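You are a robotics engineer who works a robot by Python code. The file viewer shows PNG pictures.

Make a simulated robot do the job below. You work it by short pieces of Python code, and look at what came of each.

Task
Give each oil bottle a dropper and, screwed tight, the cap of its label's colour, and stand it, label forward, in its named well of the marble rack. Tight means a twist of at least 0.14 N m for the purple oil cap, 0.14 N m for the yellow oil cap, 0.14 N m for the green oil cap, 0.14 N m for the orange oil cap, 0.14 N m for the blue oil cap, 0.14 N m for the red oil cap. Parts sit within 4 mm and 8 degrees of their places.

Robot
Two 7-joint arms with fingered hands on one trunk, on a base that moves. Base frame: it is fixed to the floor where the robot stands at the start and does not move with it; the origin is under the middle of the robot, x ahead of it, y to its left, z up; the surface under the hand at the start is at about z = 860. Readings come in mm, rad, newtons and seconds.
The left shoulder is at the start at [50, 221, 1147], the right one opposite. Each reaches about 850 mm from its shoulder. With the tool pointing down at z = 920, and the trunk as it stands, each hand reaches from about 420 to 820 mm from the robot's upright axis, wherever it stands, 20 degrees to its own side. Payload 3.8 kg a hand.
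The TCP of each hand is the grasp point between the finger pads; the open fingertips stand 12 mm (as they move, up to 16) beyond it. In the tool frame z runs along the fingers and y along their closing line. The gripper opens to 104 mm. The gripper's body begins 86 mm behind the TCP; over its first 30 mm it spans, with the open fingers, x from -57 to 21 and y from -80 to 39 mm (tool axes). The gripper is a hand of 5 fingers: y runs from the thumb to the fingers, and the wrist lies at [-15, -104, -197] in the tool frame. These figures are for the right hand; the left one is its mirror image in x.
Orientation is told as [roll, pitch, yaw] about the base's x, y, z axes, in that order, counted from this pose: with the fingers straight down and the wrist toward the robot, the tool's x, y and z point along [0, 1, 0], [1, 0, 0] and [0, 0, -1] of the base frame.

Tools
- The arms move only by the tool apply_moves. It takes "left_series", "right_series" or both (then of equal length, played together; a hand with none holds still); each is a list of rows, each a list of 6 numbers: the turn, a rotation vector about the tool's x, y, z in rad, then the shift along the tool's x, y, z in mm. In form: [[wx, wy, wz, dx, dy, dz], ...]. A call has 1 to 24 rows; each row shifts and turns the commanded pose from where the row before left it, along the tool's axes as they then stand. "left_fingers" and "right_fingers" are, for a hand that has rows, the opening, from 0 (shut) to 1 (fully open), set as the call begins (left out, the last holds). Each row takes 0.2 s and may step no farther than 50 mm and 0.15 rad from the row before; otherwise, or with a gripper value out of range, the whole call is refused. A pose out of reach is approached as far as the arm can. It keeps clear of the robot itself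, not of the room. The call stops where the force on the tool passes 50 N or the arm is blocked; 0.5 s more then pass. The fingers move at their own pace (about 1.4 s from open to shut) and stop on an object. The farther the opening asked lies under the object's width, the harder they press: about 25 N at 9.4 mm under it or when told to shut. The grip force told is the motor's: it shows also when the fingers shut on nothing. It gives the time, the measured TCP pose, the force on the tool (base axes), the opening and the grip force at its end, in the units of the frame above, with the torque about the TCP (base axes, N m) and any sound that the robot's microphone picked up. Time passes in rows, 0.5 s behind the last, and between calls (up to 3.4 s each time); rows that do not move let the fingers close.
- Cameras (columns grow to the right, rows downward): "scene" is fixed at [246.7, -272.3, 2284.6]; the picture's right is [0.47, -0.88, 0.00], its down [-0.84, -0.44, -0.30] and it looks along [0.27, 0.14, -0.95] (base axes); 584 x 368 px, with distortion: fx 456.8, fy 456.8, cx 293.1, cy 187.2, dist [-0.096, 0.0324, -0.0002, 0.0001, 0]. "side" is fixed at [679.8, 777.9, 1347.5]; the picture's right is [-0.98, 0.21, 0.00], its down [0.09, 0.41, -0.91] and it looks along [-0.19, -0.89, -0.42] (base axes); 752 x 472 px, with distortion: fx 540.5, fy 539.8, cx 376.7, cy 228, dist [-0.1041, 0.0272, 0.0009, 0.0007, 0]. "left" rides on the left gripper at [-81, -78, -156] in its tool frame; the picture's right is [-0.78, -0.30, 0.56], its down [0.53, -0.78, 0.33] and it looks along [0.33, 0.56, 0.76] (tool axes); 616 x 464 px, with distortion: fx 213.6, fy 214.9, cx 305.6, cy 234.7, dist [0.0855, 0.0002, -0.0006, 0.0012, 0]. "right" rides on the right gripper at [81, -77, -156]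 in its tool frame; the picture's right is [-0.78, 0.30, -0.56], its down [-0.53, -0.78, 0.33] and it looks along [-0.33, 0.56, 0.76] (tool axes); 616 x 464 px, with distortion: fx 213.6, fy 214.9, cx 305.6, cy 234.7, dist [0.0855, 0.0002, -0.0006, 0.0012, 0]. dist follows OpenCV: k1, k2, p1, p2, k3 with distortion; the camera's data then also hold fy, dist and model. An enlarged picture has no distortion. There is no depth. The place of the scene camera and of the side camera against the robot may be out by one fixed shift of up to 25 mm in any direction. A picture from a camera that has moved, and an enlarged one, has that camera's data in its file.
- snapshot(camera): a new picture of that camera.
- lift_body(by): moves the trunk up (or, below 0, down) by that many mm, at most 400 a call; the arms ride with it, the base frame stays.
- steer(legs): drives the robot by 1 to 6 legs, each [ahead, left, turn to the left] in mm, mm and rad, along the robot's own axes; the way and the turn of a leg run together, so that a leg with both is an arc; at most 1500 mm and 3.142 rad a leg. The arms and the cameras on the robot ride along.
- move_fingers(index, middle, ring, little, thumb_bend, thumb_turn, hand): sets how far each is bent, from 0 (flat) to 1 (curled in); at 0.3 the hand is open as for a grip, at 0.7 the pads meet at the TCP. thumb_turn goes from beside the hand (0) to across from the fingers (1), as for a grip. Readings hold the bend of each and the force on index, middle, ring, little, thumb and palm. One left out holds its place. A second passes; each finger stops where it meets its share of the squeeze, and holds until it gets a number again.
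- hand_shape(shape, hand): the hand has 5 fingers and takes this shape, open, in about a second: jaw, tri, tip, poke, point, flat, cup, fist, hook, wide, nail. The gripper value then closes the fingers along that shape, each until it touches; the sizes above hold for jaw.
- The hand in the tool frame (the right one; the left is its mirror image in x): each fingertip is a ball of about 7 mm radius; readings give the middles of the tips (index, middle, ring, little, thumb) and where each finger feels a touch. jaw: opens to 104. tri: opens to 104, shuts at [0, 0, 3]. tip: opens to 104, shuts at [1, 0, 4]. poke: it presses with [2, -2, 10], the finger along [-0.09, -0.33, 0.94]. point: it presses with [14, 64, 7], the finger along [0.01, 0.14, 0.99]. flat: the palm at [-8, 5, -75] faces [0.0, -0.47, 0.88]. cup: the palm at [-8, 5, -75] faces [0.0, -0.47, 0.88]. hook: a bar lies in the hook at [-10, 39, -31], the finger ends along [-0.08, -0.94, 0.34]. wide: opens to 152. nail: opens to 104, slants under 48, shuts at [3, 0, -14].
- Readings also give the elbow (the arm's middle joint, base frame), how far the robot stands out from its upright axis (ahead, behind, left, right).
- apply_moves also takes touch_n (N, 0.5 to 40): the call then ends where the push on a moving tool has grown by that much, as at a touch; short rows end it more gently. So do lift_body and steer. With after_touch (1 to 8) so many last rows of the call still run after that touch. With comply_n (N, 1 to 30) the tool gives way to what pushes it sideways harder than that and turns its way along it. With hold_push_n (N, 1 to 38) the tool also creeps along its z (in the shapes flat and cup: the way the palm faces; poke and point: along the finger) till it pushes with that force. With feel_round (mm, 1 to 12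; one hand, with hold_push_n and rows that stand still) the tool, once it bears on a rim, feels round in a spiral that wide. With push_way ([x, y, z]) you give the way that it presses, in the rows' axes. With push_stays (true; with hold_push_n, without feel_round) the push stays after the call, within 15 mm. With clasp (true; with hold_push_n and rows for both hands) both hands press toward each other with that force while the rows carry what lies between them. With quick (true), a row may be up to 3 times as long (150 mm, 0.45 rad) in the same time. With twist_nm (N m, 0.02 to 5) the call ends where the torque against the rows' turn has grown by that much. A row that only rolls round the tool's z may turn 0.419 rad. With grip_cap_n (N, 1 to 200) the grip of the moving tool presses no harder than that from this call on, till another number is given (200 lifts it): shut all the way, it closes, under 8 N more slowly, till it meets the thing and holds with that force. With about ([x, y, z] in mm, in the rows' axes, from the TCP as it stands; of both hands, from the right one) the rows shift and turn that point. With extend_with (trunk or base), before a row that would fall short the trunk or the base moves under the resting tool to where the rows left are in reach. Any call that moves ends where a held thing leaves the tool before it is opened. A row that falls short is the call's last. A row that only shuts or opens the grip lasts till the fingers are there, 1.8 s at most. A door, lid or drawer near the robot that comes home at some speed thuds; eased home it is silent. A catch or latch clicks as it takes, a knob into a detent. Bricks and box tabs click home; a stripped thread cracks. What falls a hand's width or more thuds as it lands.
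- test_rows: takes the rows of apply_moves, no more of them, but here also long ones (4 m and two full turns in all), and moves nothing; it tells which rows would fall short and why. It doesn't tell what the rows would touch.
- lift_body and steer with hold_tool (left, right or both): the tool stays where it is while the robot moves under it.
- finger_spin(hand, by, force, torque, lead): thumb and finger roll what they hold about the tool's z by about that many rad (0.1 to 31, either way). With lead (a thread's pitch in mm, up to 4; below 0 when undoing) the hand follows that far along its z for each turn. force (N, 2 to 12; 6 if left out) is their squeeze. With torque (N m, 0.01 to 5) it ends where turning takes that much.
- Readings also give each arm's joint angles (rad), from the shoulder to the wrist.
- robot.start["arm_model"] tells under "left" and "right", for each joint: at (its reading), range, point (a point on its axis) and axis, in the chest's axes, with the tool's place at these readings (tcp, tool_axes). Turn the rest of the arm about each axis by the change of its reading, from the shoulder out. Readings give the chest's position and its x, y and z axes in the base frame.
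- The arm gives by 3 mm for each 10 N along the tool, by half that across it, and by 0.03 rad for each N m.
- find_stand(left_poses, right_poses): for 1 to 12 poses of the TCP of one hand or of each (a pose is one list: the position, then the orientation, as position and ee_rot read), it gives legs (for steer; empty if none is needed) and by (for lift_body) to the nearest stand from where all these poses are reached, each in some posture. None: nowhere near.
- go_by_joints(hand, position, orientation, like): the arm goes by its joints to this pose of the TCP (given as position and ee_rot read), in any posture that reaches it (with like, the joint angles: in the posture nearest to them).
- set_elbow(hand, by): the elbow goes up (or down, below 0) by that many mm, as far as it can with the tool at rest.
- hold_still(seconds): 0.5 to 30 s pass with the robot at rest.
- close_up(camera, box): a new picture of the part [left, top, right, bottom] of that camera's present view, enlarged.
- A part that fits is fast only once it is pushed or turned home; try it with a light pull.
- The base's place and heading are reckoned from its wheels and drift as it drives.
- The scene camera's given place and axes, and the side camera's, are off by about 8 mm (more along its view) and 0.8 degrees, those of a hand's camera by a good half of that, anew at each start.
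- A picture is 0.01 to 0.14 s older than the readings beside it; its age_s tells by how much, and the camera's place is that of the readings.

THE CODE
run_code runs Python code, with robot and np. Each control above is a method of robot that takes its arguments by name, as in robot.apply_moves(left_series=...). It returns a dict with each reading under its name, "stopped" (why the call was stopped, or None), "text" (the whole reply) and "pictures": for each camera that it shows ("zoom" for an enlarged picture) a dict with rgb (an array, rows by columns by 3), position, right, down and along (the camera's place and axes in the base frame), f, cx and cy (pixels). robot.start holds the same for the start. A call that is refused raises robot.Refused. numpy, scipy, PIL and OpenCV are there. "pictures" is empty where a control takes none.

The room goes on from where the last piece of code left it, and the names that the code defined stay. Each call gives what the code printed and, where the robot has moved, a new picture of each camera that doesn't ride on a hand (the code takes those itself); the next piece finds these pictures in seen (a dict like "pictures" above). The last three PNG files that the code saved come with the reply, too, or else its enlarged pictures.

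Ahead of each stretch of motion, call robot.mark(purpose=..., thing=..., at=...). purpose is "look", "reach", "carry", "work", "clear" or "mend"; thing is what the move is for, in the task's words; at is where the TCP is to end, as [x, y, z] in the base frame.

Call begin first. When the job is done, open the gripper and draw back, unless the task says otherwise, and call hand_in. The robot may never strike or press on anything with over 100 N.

Request:
begin()

```text
The code runs in /workdir/runs/start0.
t: 0.0
left_position: [494.2, 221.1, 1135.8]
left_ee_rot: [-0.001, 0.0, 0.0]
left_force: [1.0, -0.1, -0.2]
left_wrist_torque: [-0.01, 0.01, 0.0]
left_grip_width: 103.7
left_finger_force: 0.0
left_shape: jaw
left_bend: [0.3, 0.3, 0.3, 0.3, 0.3, 0.97]
left_finger forces: [0.0, 0.0, 0.0, 0.1, 0.1, 0.0]
left_fingertips: [[-6.2, 58.3, 2.0], [11.7, 59.7, 4.2], [27.9, 59.0, -0.1], [43.1, 56.7, -19.7], [0.0, -59.0, 2.5]]
left_joint angles: [1.299, 0.752, -0.457, 1.998, 0.979, -2.011, 0.691]
left_elbow: [264.8, 410.9, 1085.4]
right_position: [544.3, -209.3, 1091.0]
right_ee_rot: [-0.001, 0.001, 0.0]
right_force: [-0.6, 0.2, 0.1]
right_wrist_torque: [0.01, 0.01, 0.01]
right_grip_width: 103.9
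right_finger_force: 0.1
right_shape: jaw
right_bend: [0.3, 0.3, 0.3, 0.3, 0.3, 0.97]
right_finger forces: [0.1, 0.0, 0.1, 0.0, 0.1, 0.1]
right_fingertips: [[5.7, 58.4, 2.9], [-11.2, 58.7, 4.5], [-27.5, 59.7, -1.3], [-42.5, 56.8, -18.4], [0.4, -59.4, 1.6]]
right_joint angles: [1.513, 0.908, -0.906, 1.881, -2.046, 1.66, -2.36]
right_elbow: [248.2, -438.5, 1127.3]
trunk travel left (down, up): [-225.0, 231.0]
robot x, y, heading: [-1.4, 4.0, -0.001]
stands out: [620.0, 316.0, 491.0, 516.0]
chest position: [11.4, -0.9, 1153.2]
chest axes: [[0.99, 0.0, -0.1411], [0.0, 1.0, 0.0], [0.1411, 0.0, 0.99]]
at 0 s; pictures: scene, side
```

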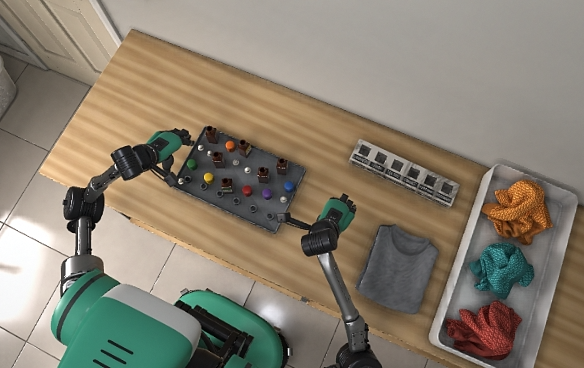

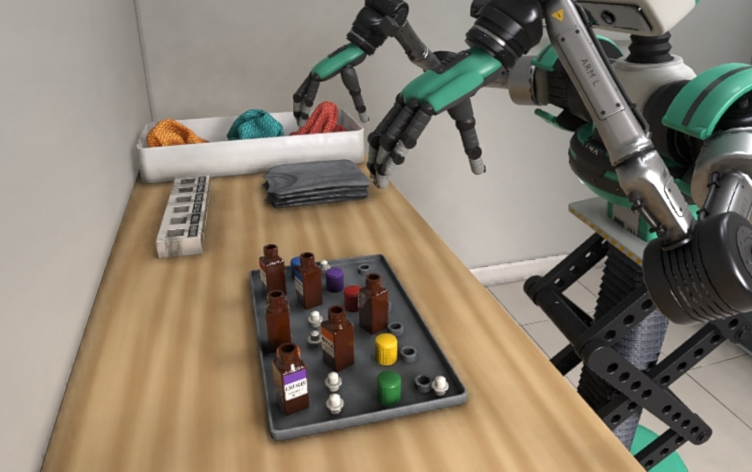

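```python
import numpy as np, cv2, pickle
from PIL import Image
print(robot.start.keys())
print({k:(v if k!='rgb' else v.shape) for k,v in robot.start['pictures']['scene'].items()})
print(robot.start['arm_model'])
def save(p,name,scale=1):
    im=Image.fromarray(p['rgb'])
    if scale!=1: im=im.resize((int(im.width*scale),int(im.height*scale)),Image.LANCZOS)
    im.save(name)
z1=robot.close_up(camera='scene',box=[165,115,315,240])
print(z1['text'])
z1=z1['pictures']['zoom']; print({k:(v if k!='rgb' else v.shape) for k,v in z1.items()})
save(z1,'z1.png')
z2=robot.close_up(camera='scene',box=[340,130,470,215])['pictures']['zoom']; save(z2,'z2.png')
z3=robot.close_up(camera='side',box=[240,230,480,450])['pictures']['zoom']; save(z3,'z3.png')
```

```text
dict_keys(['stopped', 'text', 't', 'left_position', 'left_ee_rot', 'left_force', 'left_wrist_torque', 'left_grip_width', 'left_finger_force', 'left_shape', 'left_bend', 'left_finger forces', 'left_fingertips', 'left_joint angles', 'left_elbow', 'right_position', 'right_ee_rot', 'right_force', 'right_wrist_torque', 'right_grip_width', 'right_finger_force', 'right_shape', 'right_bend', 'right_finger forces', 'right_fingertips', 'right_joint angles', 'right_elbow', 'trunk travel left (down, up)', 'robot x, y, heading', 'stands out', 'chest position', 'chest axes', 'pictures', 'arm_model'])
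{'position': array([ 246.7, -272.3, 2284.6]), 'right': array([ 0.4668, -0.8844,  0.    ]), 'down': array([-0.8425, -0.4447, -0.304 ]), 'along': array([ 0.2689,  0.1419, -0.9527]), 'f': 456.8, 'cx': 293.1, 'cy': 187.2, 'fy': 456.8, 'dist': array([-0.096 ,  0.0324, -0.0002,  0.0001,  0.    ]), 'model': 'radial', 'age_s': 0.121, 'rgb': (368, 584, 3)}
{'left': {'at': [1.29922, 0.75276, -0.4564, 1.99893, 0.97826, -2.0101, 0.69063], 'range': [[-1.15192, 2.96706], [-0.40143, 2.56563], [-2.56563, 2.56563], [0.03491, 2.51327], [-2.86234, 2.86234], [-2.00713, 2.00713], [-3.00197, 3.00197]], 'point': [[39.7, 152.1, 0.2], [39.7, 221.1, 0.2], [101.3, 281.0, -16.9], [260.7, 411.2, -33.7], [306.2, 365.2, 54.1], [348.8, 236.6, 231.2], [387.8, 236.6, 192.4]], 'axis': [[0.0, -1.0, 0.0], [0.268, 0.0, 0.9634], [-0.7032, -0.6836, 0.1956], [0.4731, -0.6551, -0.5891], [-0.191, 0.5764, -0.7945], [-0.4493, -0.771, -0.4513], [-0.7086, -0.0001, 0.7056]], 'slides': [False, False, False, False, False, False, False], 'tcp': [480.1, 221.6, 50.7], 'tool_axes': [[-0.0003, 1.0, -0.0001], [0.99, 0.0003, 0.1413], [0.1413, -0.0001, -0.99]]}, 'right': {'at': [1.5125, 0.90809, -0.90635, 1.88129, -2.045, 1.65894, -2.35934], 'range': [[-1.15192, 2.96706], [-0.40143, 2.56563], [-2.56563, 2.56563], [0.03491, 2.51327], [-2.86234, 2.86234], [-2.00713, 2.00713], [-3.00197, 3.00197]], 'point': [[39.7, -152.1, 0.2], [39.7, -221.1, 0.2], [93.5, -290.2, -2.9], [238.4, -437.0, 6.9], [307.4, -381.1, 70.2], [404.7, -224.6, 195.7], [443.7, -224.6, 156.9]], 'axis': [[0.0, -1.0, 0.0], [-0.058, 0.0, -0.9983], [0.6142, -0.7884, -0.0357], [-0.4396, -0.3793, 0.8142], [0.4364, 0.7021, 0.5627], [-0.4977, 0.7094, -0.4991], [0.7082, 0.0001, -0.706]], 'slides': [False, False, False, False, False, False, False], 'tcp': [535.9, -209.5,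 15.2], 'tool_axes': [[-0.0001, 1.0, 0.0001], [0.99, 0.0001, 0.1407], [0.1407, 0.0001, -0.99]]}}
2.95 times; it has an f, cx and cy of its own
{'position': array([ 246.7, -272.3, 2284.6]), 'right': array([ 0.4668, -0.8844,  0.    ]), 'down': array([-0.8425, -0.4447, -0.304 ]), 'along': array([ 0.2689,  0.1419, -0.9527]), 'f': 1347.1, 'cx': 450.3, 'cy': 215.0, 'age_s': 0.121, 'rgb': (372, 584, 3)}
at 0 s; pictures: z1.png, z2.png, z3.png
```

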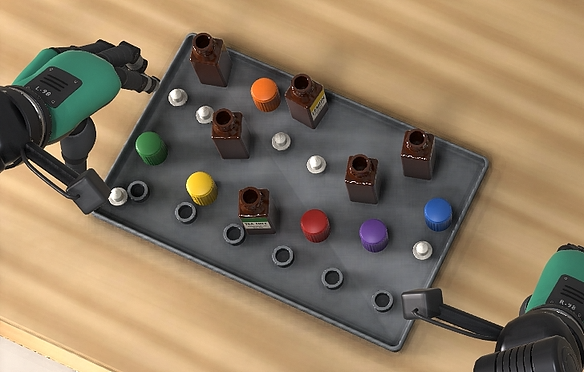

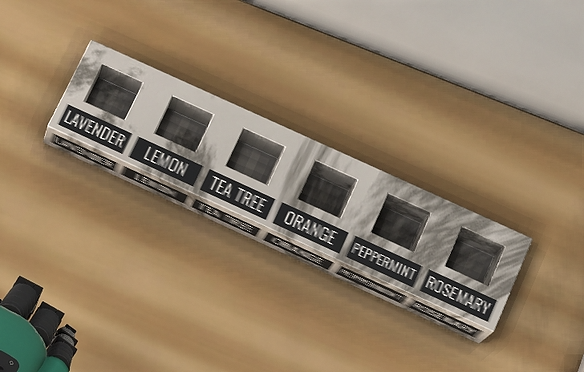

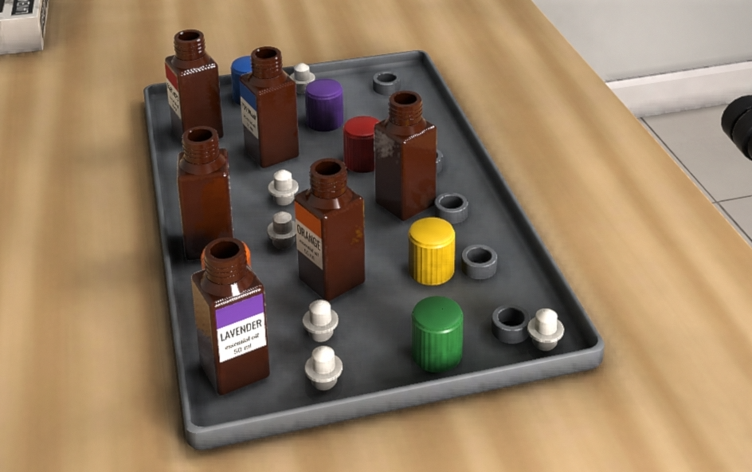

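```python
def cu(cam,box,name=None,scale=1):
    p=robot.close_up(camera=cam,box=box)['pictures']['zoom']
    if name: save(p,name,scale)
    return p
s1=cu('side',[255,330,380,430],'z1.png',1.5)
s2=cu('side',[355,330,480,430],'z2.png',1.5)
s3=cu('side',[255,235,395,345],'z3.png',1.5)
print(s1['rgb'].shape)
```

```text
(472, 752, 3)
at 0 s; pictures: z1.png, z2.png, z3.png
```

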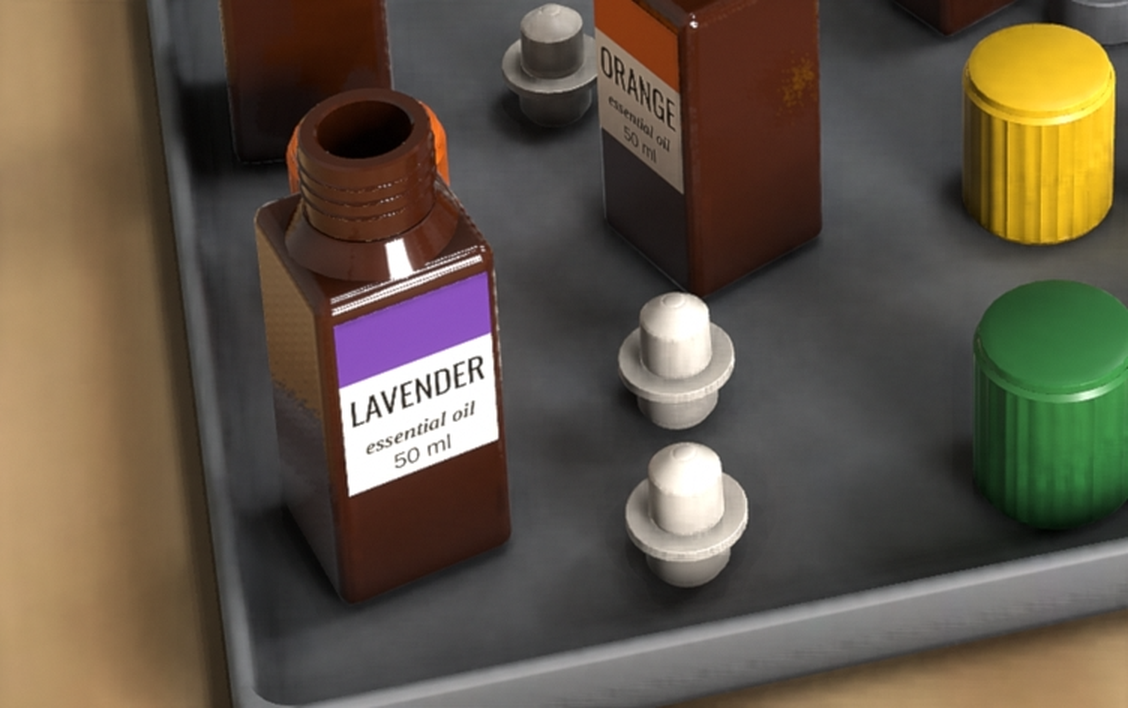

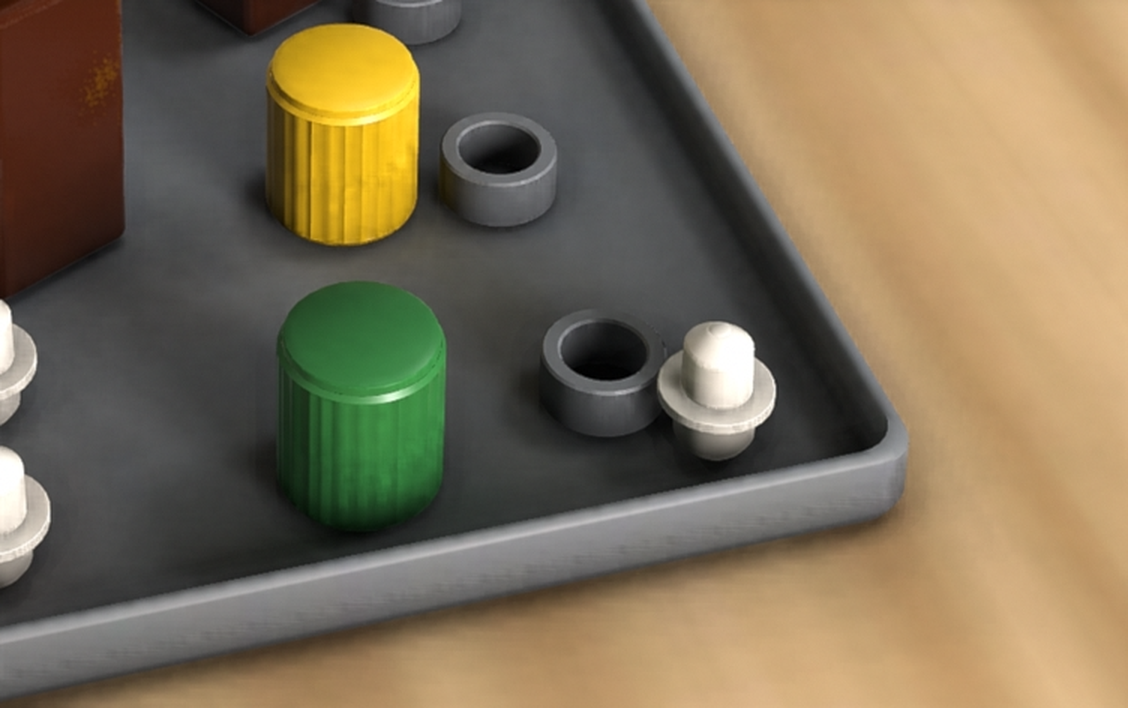

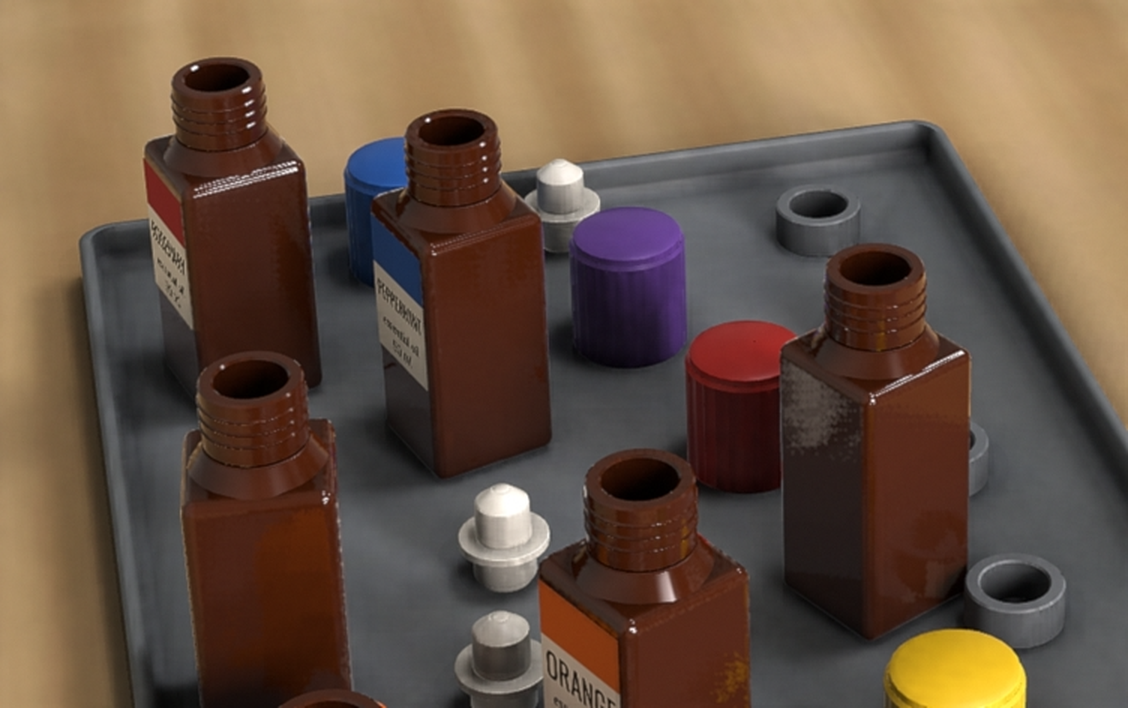

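```python
hl=robot.snapshot(camera='left')['pictures']['left']; save(hl,'hl.png',1.5)
hr=robot.snapshot(camera='right')['pictures']['right']; save(hr,'hr.png',1.5)
print({k:(v if k!='rgb' else v.shape) for k,v in hl.items()})
print({k:(v if k!='rgb' else v.shape) for k,v in hr.items()})
```

```text
{'position': array([ 416.9,  139.2, 1291.2]), 'right': array([-0.2961, -0.7759, -0.5571]), 'down': array([-0.7773,  0.5347, -0.3315]), 'along': array([ 0.555 ,  0.3349, -0.7614]), 'f': 213.6, 'cx': 305.6, 'cy': 234.7, 'fy': 214.9, 'dist': array([ 0.0855,  0.0002, -0.0006,  0.0012,  0.    ]), 'model': 'radial', 'age_s': 0.115, 'rgb': (464, 616, 3)}
{'position': array([ 466.3, -127.6, 1247.8]), 'right': array([ 0.2963, -0.7771,  0.5553]), 'down': array([-0.7773, -0.534 , -0.3325]), 'along': array([ 0.5549, -0.3331, -0.7623]), 'f': 213.6, 'cx': 305.6, 'cy': 234.7, 'fy': 214.9, 'dist': array([ 0.0855,  0.0002, -0.0006,  0.0012,  0.    ]), 'model': 'radial', 'age_s': 0.138, 'rgb': (464, 616, 3)}
at 0 s; pictures: hl.png, hr.png
```

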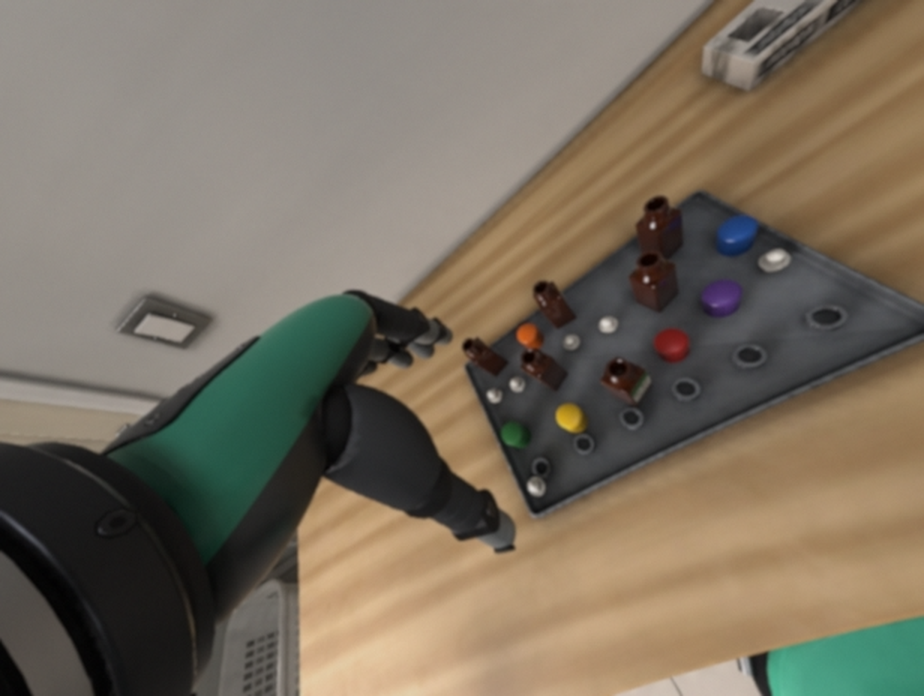

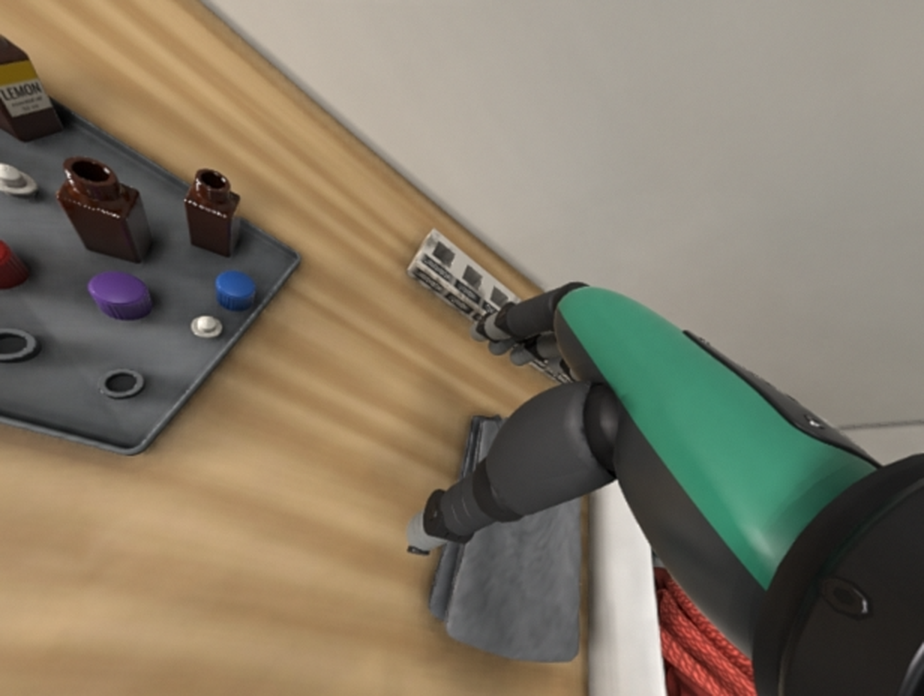

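```python
from scipy.spatial.transform import Rotation as Rot
from scipy.optimize import least_squares
SIZE={'scene':(584,368),'side':(752,472),'left':(616,464),'right':(616,464)}
def Rcam(p): return np.array([p['right'],p['down'],p['along']])
def mosaic(cam,box,zoom=6.0):
    W,H=SIZE[cam]; w,h=W/zoom,H/zoom
    l,t,r,b=box
    nx=max(1,int(np.ceil((r-l-w)/(w*0.85)))+1); ny=max(1,int(np.ceil((b-t-h)/(h*0.85)))+1)
    xs=np.linspace(l,r-w,nx) if nx>1 else [max(0,min(W-w,(l+r-w)/2))]
    ys=np.linspace(t,b-h,ny) if ny>1 else [max(0,min(H-h,(t+b-h)/2))]
    ps=[robot.close_up(camera=cam,box=[float(x),float(y),float(x+w),float(y+h)])['pictures']['zoom'] for y in ys for x in xs]
    return ps
ps=mosaic('scene',[172,120,312,238])
for p in ps: print(p['f'],p['cx'],p['cy'],p['rgb'].shape,p['along'],p.keys())
ps2=mosaic('right',[0,0,210,310],3)
for p in ps2: print(p['f'],p['cx'],p['cy'],p['rgb'].shape,p['along'])
```

```text
2713.0 725.2 404.9 (372, 584, 3) [ 0.2689  0.1419 -0.9527] dict_keys(['position', 'right', 'down', 'along', 'f', 'cx', 'cy', 'age_s', 'rgb'])
2729.6 470.8 405.4 (372, 584, 3) [ 0.2689  0.1419 -0.9527] dict_keys(['position', 'right', 'down', 'along', 'f', 'cx', 'cy', 'age_s', 'rgb'])
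2717.8 725.5 234.9 (372, 584, 3) [ 0.2689  0.1419 -0.9527] dict_keys(['position', 'right', 'down', 'along', 'f', 'cx', 'cy', 'age_s', 'rgb'])
2734.4 470.6 235.3 (372, 584, 3) [ 0.2689  0.1419 -0.9527] dict_keys(['position', 'right', 'down', 'along', 'f', 'cx', 'cy', 'age_s', 'rgb'])
2715.4 725.3 65.4 (372, 584, 3) [ 0.2689  0.1419 -0.9527] dict_keys(['position', 'right', 'down', 'along', 'f', 'cx', 'cy', 'age_s', 'rgb'])
2732.0 470.7 64.9 (372, 584, 3) [ 0.2689  0.1419 -0.9527] dict_keys(['position', 'right', 'down', 'along', 'f', 'cx', 'cy', 'age_s', 'rgb'])
692.9 890.9 687.2 (462, 616, 3) [ 0.5549 -0.3331 -0.7623]
692.9 878.7 687.9 (462, 616, 3) [ 0.5549 -0.3331 -0.7623]
678.3 887.2 468.1 (462, 616, 3) [ 0.5549 -0.3331 -0.7623]
677.3 874.1 468.1 (462, 616, 3) [ 0.5549 -0.3331 -0.7623]
659.3 875.0 236.7 (462, 616, 3) [ 0.5549 -0.3331 -0.7623]
658.6 862.4 236.7 (462, 616, 3) [ 0.5549 -0.3331 -0.7623]
at 0 s; pictures: 019_zoom.png, 020_zoom.png, 021_zoom.png
```

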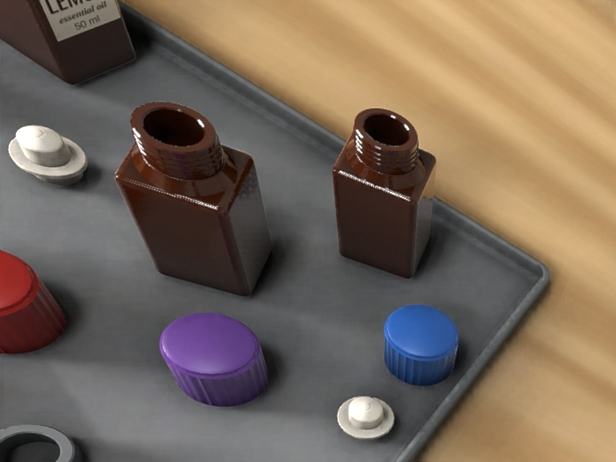

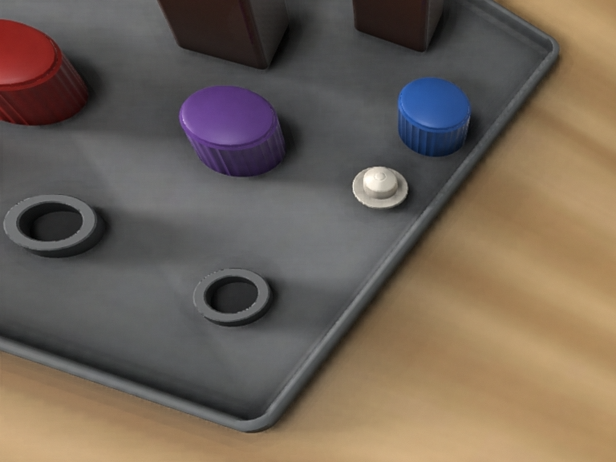

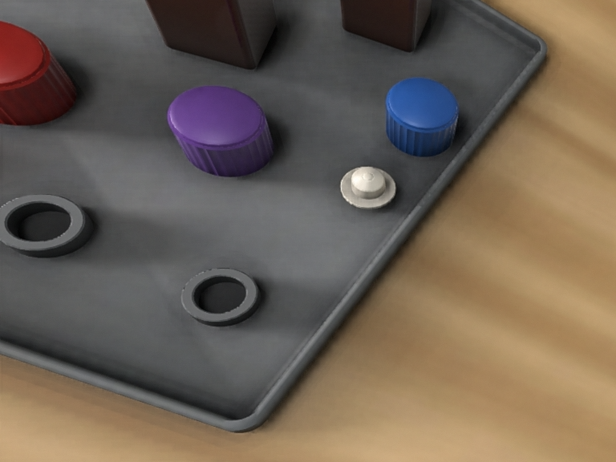

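```python
def stitch(ps,f=None):
    f=f or float(np.mean([p['f'] for p in ps]))
    xs=[];ys=[]
    for p in ps:
        H,W=p['rgb'].shape[:2]
        xs+=[(0-p['cx'])/p['f'],(W-1-p['cx'])/p['f']]; ys+=[(0-p['cy'])/p['f'],(H-1-p['cy'])/p['f']]
    cx=-min(xs)*f; cy=-min(ys)*f
    W=int((max(xs)-min(xs))*f)+1; H=int((max(ys)-min(ys))*f)+1
    acc=np.zeros((H,W,3)); wt=np.zeros((H,W))
    for p in ps:
        s=f/p['f']; M=np.array([[s,0,cx-s*p['cx']],[0,s,cy-s*p['cy']]])
        h,w=p['rgb'].shape[:2]
        m=np.minimum.outer(np.minimum(np.arange(h),np.arange(h)[::-1]),np.minimum(np.arange(w),np.arange(w)[::-1])).astype(np.float32)+0.01
        a=cv2.warpAffine(p['rgb'],M,(W,H),flags=cv2.INTER_CUBIC,borderMode=cv2.BORDER_REPLICATE).astype(float); mm=cv2.warpAffine(m,M,(W,H))
        acc+=a*mm[...,None]; wt+=mm
    rgb=(acc/np.maximum(wt,1e-6)[...,None]).clip(0,255).astype(np.uint8)
    q={k:np.array(ps[0][k],float) for k in ('position','right','down','along')}
    q.update(f=f,cx=cx,cy=cy,rgb=rgb); return q
def big(cam,box,zoom=6.0,f=None,name=None):
    q=stitch(mosaic(cam,box,zoom),f)
    if name: save(q,name)
    return q
SC=big('scene',[172,120,312,238],6,4000,'a.png')
SD=big('side',[245,235,475,445],6,3000,'b.png')
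print(SC['rgb'].shape,SD['rgb'].shape)
```

```text
(1048, 1234, 3) (1194, 1322, 3)
at 0 s; pictures: a.png, b.png
```

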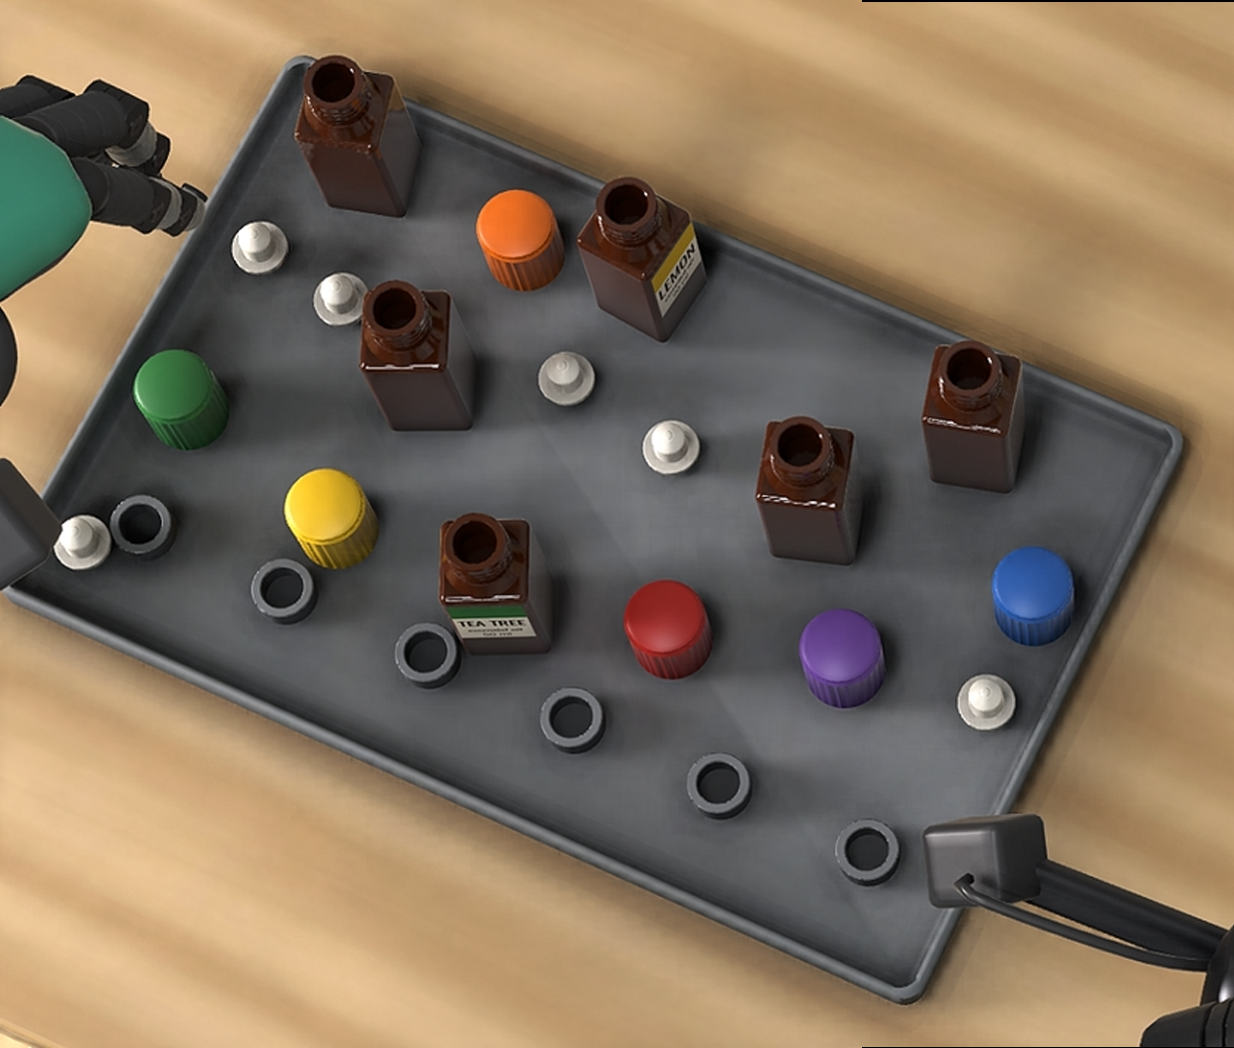

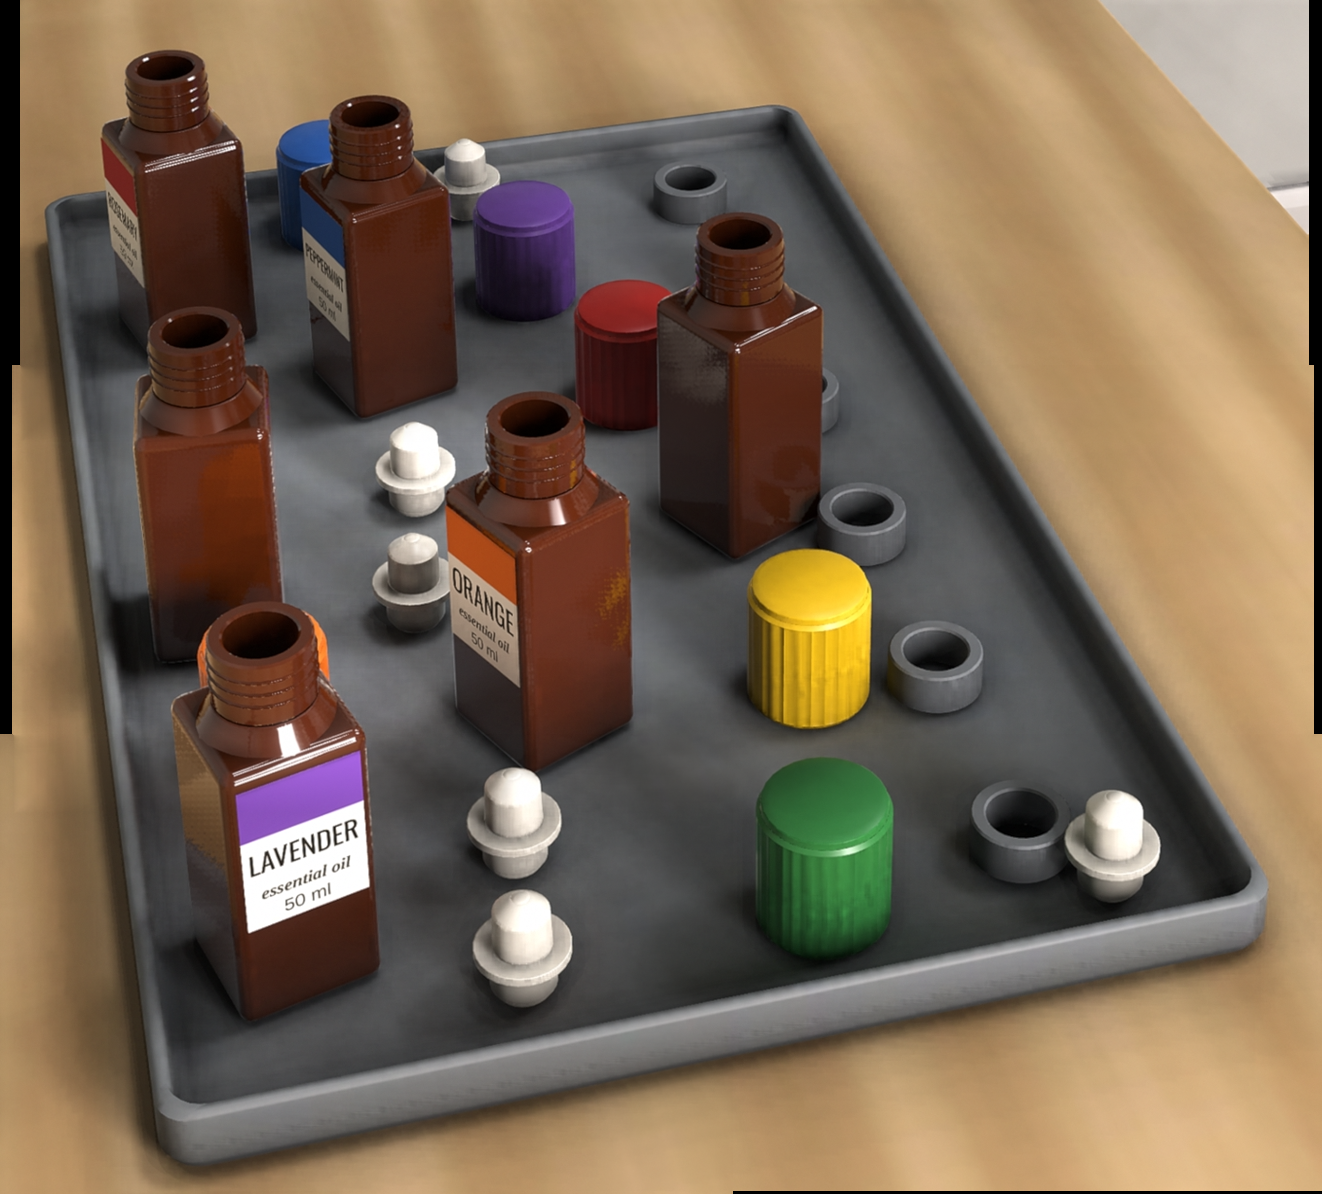

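```python
HL=big('left',[300,120,590,350],4,900,'a.png')
HR=big('right',[0,30,210,310],4,1000,'b.png')
print(HL['rgb'].shape,HR['rgb'].shape)
```

```text
(941, 1142, 3) (1222, 917, 3)
at 0 s; pictures: a.png, b.png
```

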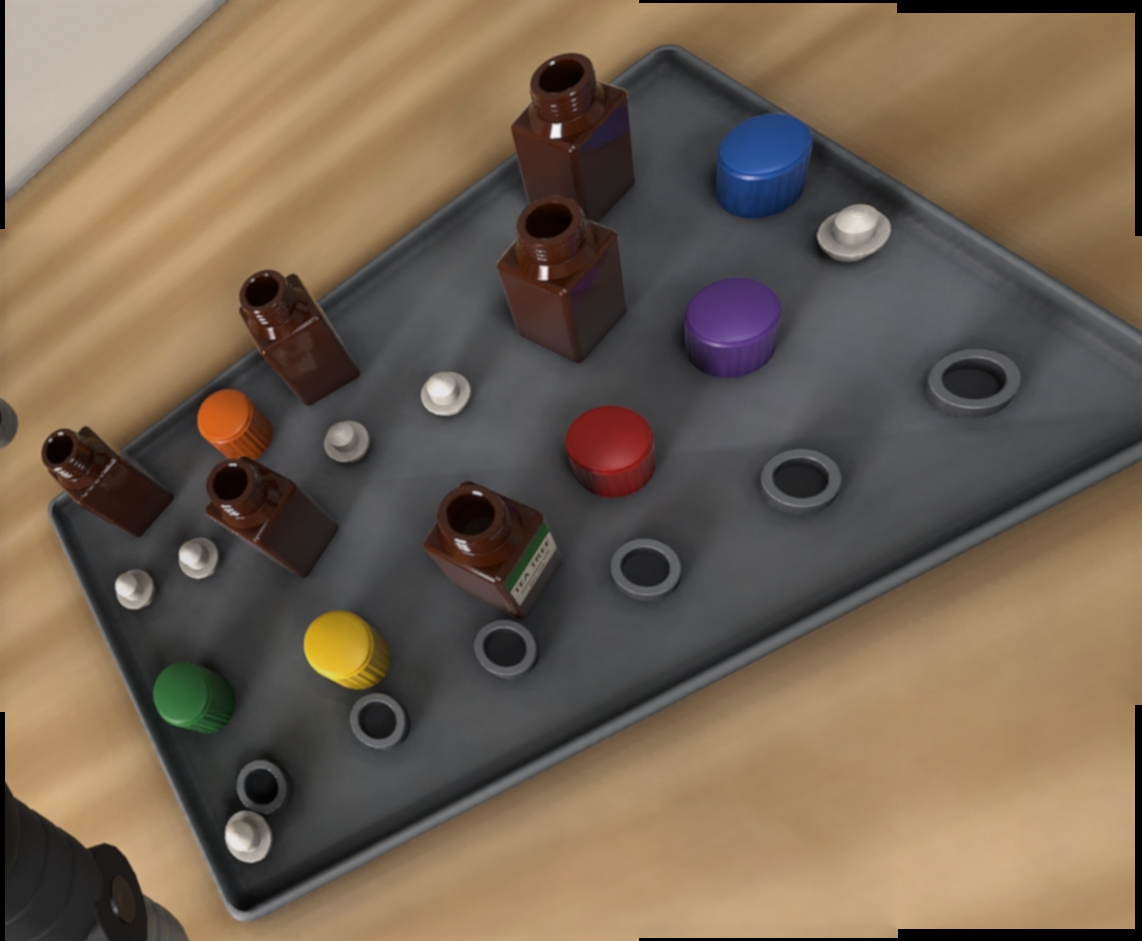

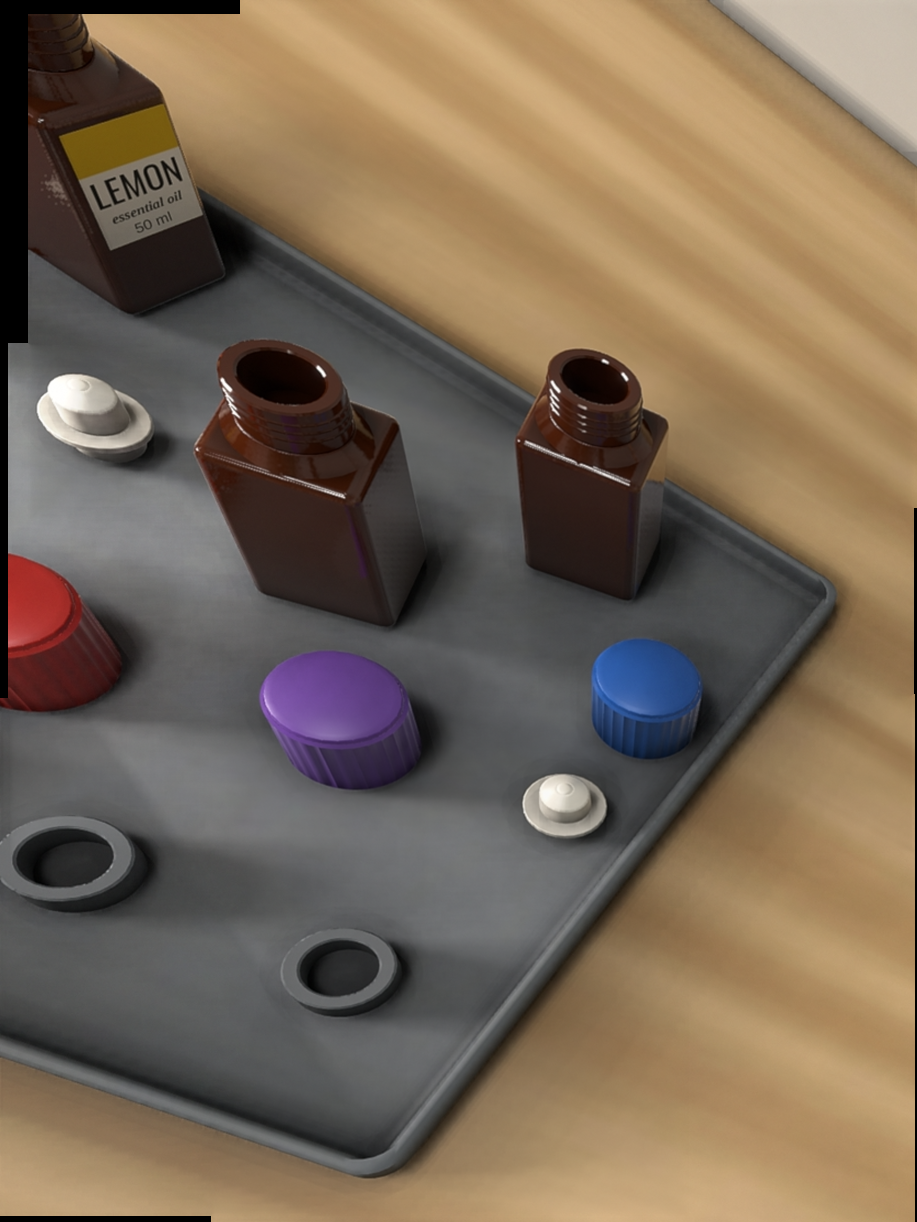

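```python
obs0={
'SC':dict(lav=(334,80),lem=(626,202),ora=(394,306),tea=(477,539),pep=(801,443),ros=(969,366),
 c_ora=(516,225),c_tea=(173,385),c_lem=(325,505),c_ros=(665,617),c_lav=(841,645),c_pep=(1033,583),
 d1=(256,237),d2=(338,288),d3=(565,367),d4=(670,435),d5=(78,533),d6=(987,692),
 r1=(141,523),r2=(281,588),r3=(426,652),r4=(571,717),r5=(718,783),r6=(867,849)),
'SD':dict(lav=(261,634),lem=(195,330),ora=(535,417),tea=(740,233),pep=(371,114),ros=(166,67),
 c_tea=(825,800),c_lem=(809,584),c_ros=(630,305),c_lav=(524,204),
 d1=(521,897),d2=(512,775),d3=(413,538),d4=(414,427),d5=(1114,797),d6=(464,141),
 r1=(1020,812),r2=(936,648),r3=(862,507),r6=(690,180)),
'HL':dict(lav=(62,449),lem=(262,292),ora=(232,481),tea=(471,515),pep=(550,220),ros=(562,76),
 c_ora=(227,417),c_tea=(186,692),c_lem=(340,645),c_ros=(610,440),c_lav=(733,312),c_pep=(764,147),
 d1=(126,583),d2=(191,552),d3=(340,433),d4=(441,383),d5=(240,832),d6=(857,215),
 r1=(261,786),r2=(377,720),r3=(504,648),r4=(645,567),r5=(801,479),r6=(974,380)),
'HR':dict(pep=(281,378),ros=(594,379),c_lav=(335,695),c_pep=(647,677),d4=(78,384),d6=(566,788),r5=(66,858),r6=(340,968))}
PICS=dict(SC=SC,SD=SD,HL=HL,HR=HR)
def orth(R):
    u,s,vt=np.linalg.svd(R); return u@vt
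def proj_raw(p,X,corr=None):
    R=orth(Rcam(p)); c=np.array(p['position'],float)
    x=(np.atleast_2d(X)-c)@R.T
    if corr is not None: x=(x-corr[3:])@Rot.from_rotvec(corr[:3]).as_matrix()
    return np.c_[p['f']*x[:,0]/x[:,2]+p['cx'],p['f']*x[:,1]/x[:,2]+p['cy']]
def ray_raw(p,uv,corr=None):
    R=orth(Rcam(p)); c=np.array(p['position'],float)
    d=np.array([(uv[0]-p['cx'])/p['f'],(uv[1]-p['cy'])/p['f'],1.])
    if corr is not None:
        d=Rot.from_rotvec(corr[:3]).as_matrix()@d; c=c+R.T@corr[3:]
    d=R.T@d; return c,d/np.linalg.norm(d)
def tri(rays):
    A=np.zeros((3,3));b=np.zeros(3)
    for c,d in rays:
        M=np.eye(3)-np.outer(d,d);A+=M;b+=M@c
    return np.linalg.solve(A,b)
names=list(obs0['SC'])
X0={n:tri([ray_raw(PICS[k],o[n]) for k,o in obs0.items() if n in o]) for n in names}
def grp(n): return 'c' if n.startswith('c_') else ('d' if n[0]=='d' else ('r' if n[0]=='r' and n!='ros' else 'b'))
cams=['SC','SD','HL','HR']
def unpack(v):
    C={k:v[6*i:6*i+6] for i,k in enumerate(cams)}
    zs=dict(zip('bcdr',v[24:28]))
    X={n:np.r_[v[28+2*i:30+2*i],zs[grp(n)]] for i,n in enumerate(names)}
    return C,X
def res(v):
    C,X=unpack(v); r=[]
    for k,o in obs0.items():
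        for n,uv in o.items(): r+=list((proj_raw(PICS[k],X[n],C[k])[0]-uv)/1.0)
        sr,st=(0.008,12) if k[0]=='S' else (0.005,3)
        r+=list(C[k][:3]/sr)+list(C[k][3:]/st)
    return np.array(r)
v0=np.r_[np.zeros(24),940,895,890,875,np.concatenate([X0[n][:2] for n in names])]
s=least_squares(res,v0,x_scale='jac'); C,X=unpack(s.x)
print(np.sqrt(np.mean(s.fun**2)),np.abs(s.fun).max())
np.set_printoptions(precision=3,suppress=True,linewidth=160)
for k in cams: print(k,np.degrees(C[k][:3]),C[k][3:])
for n in names: print(n,X[n].round(1),X0[n].round(1))
RK=big('scene',[345,133,465,212],6,4500,'a.png')
RS=big('side',[140,165,265,265],6,4000,'b.png')
HS=big('side',[280,0,520,200],4,2200,'c.png')
```

```text
0.7635309315611071 2.5829653524175455
SC [ 0.624 -1.008  0.047] [ 7.93  12.627  3.639]
SD [-0.442  0.124 -0.17 ] [6.245 3.586 4.671]
HL [ 0.244 -0.214  0.133] [-2.509 -0.129 -3.047]
HR [-0.446 -0.014 -0.287] [-1.156 -0.275  3.184]
lav [666.4 272.3 956. ] [670.1 261.6 954. ]
lem [674.3 153.4 956. ] [678.6 143.3 954.8]
ora [600.5 206.3 956. ] [603.7 195.8 955.9]
tea [537.9 135.5 956. ] [541.  125.5 956.9]
pep [622.6  52.1 956. ] [625.   45.8 960. ]
ros [676.   13.2 956. ] [678.9   7.3 959.3]
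c_ora [664.5 203.4 901.2] [687.1 205.2 851.9]
c_tea [550.  283.1 901.2] [552.7 271.6 900. ]
c_lem [536.1 208.8 901.2] [538.8 197.9 901. ]
c_ros [556.6  76.8 901.2] [560.1  66.2 901.2]
c_lav [577.3  15.4 901.2] [579.6   8.9 905.8]
c_pep [630.6 -34.8 901.2] [636.4 -39.8 892.1]
d1 [617.5 291.  893.9] [620.7 279.9 891.6]
d2 [614.  252.7 893.9] [617.2 241.6 891.7]
d3 [626.  161.  893.9] [629.8 150.3 892.3]
d4 [620.7 112.8 893.9] [622.6 105.6 898.6]
d5 [485.8 287.1 893.9] [488.4 275.6 893.8]
d6 [588.4 -38.6 893.9] [591.1 -44.9 898.1]
r1 [502.4 273.4 880.6] [505.  262.2 880.6]
r2 [505.5 213.6 880.6] [508.2 202.7 881.1]
r3 [509.  153.6 880.6] [511.9 142.9 880.9]
r4 [512.5  93.6 880.6] [523.8  87.2 834.7]
r5 [515.8  33.5 880.6] [517.7  28.4 879.6]
r6 [519.3 -26.2 880.6] [522.  -32.6 884.5]
at 0 s; pictures: a.png, b.png, c.png
```

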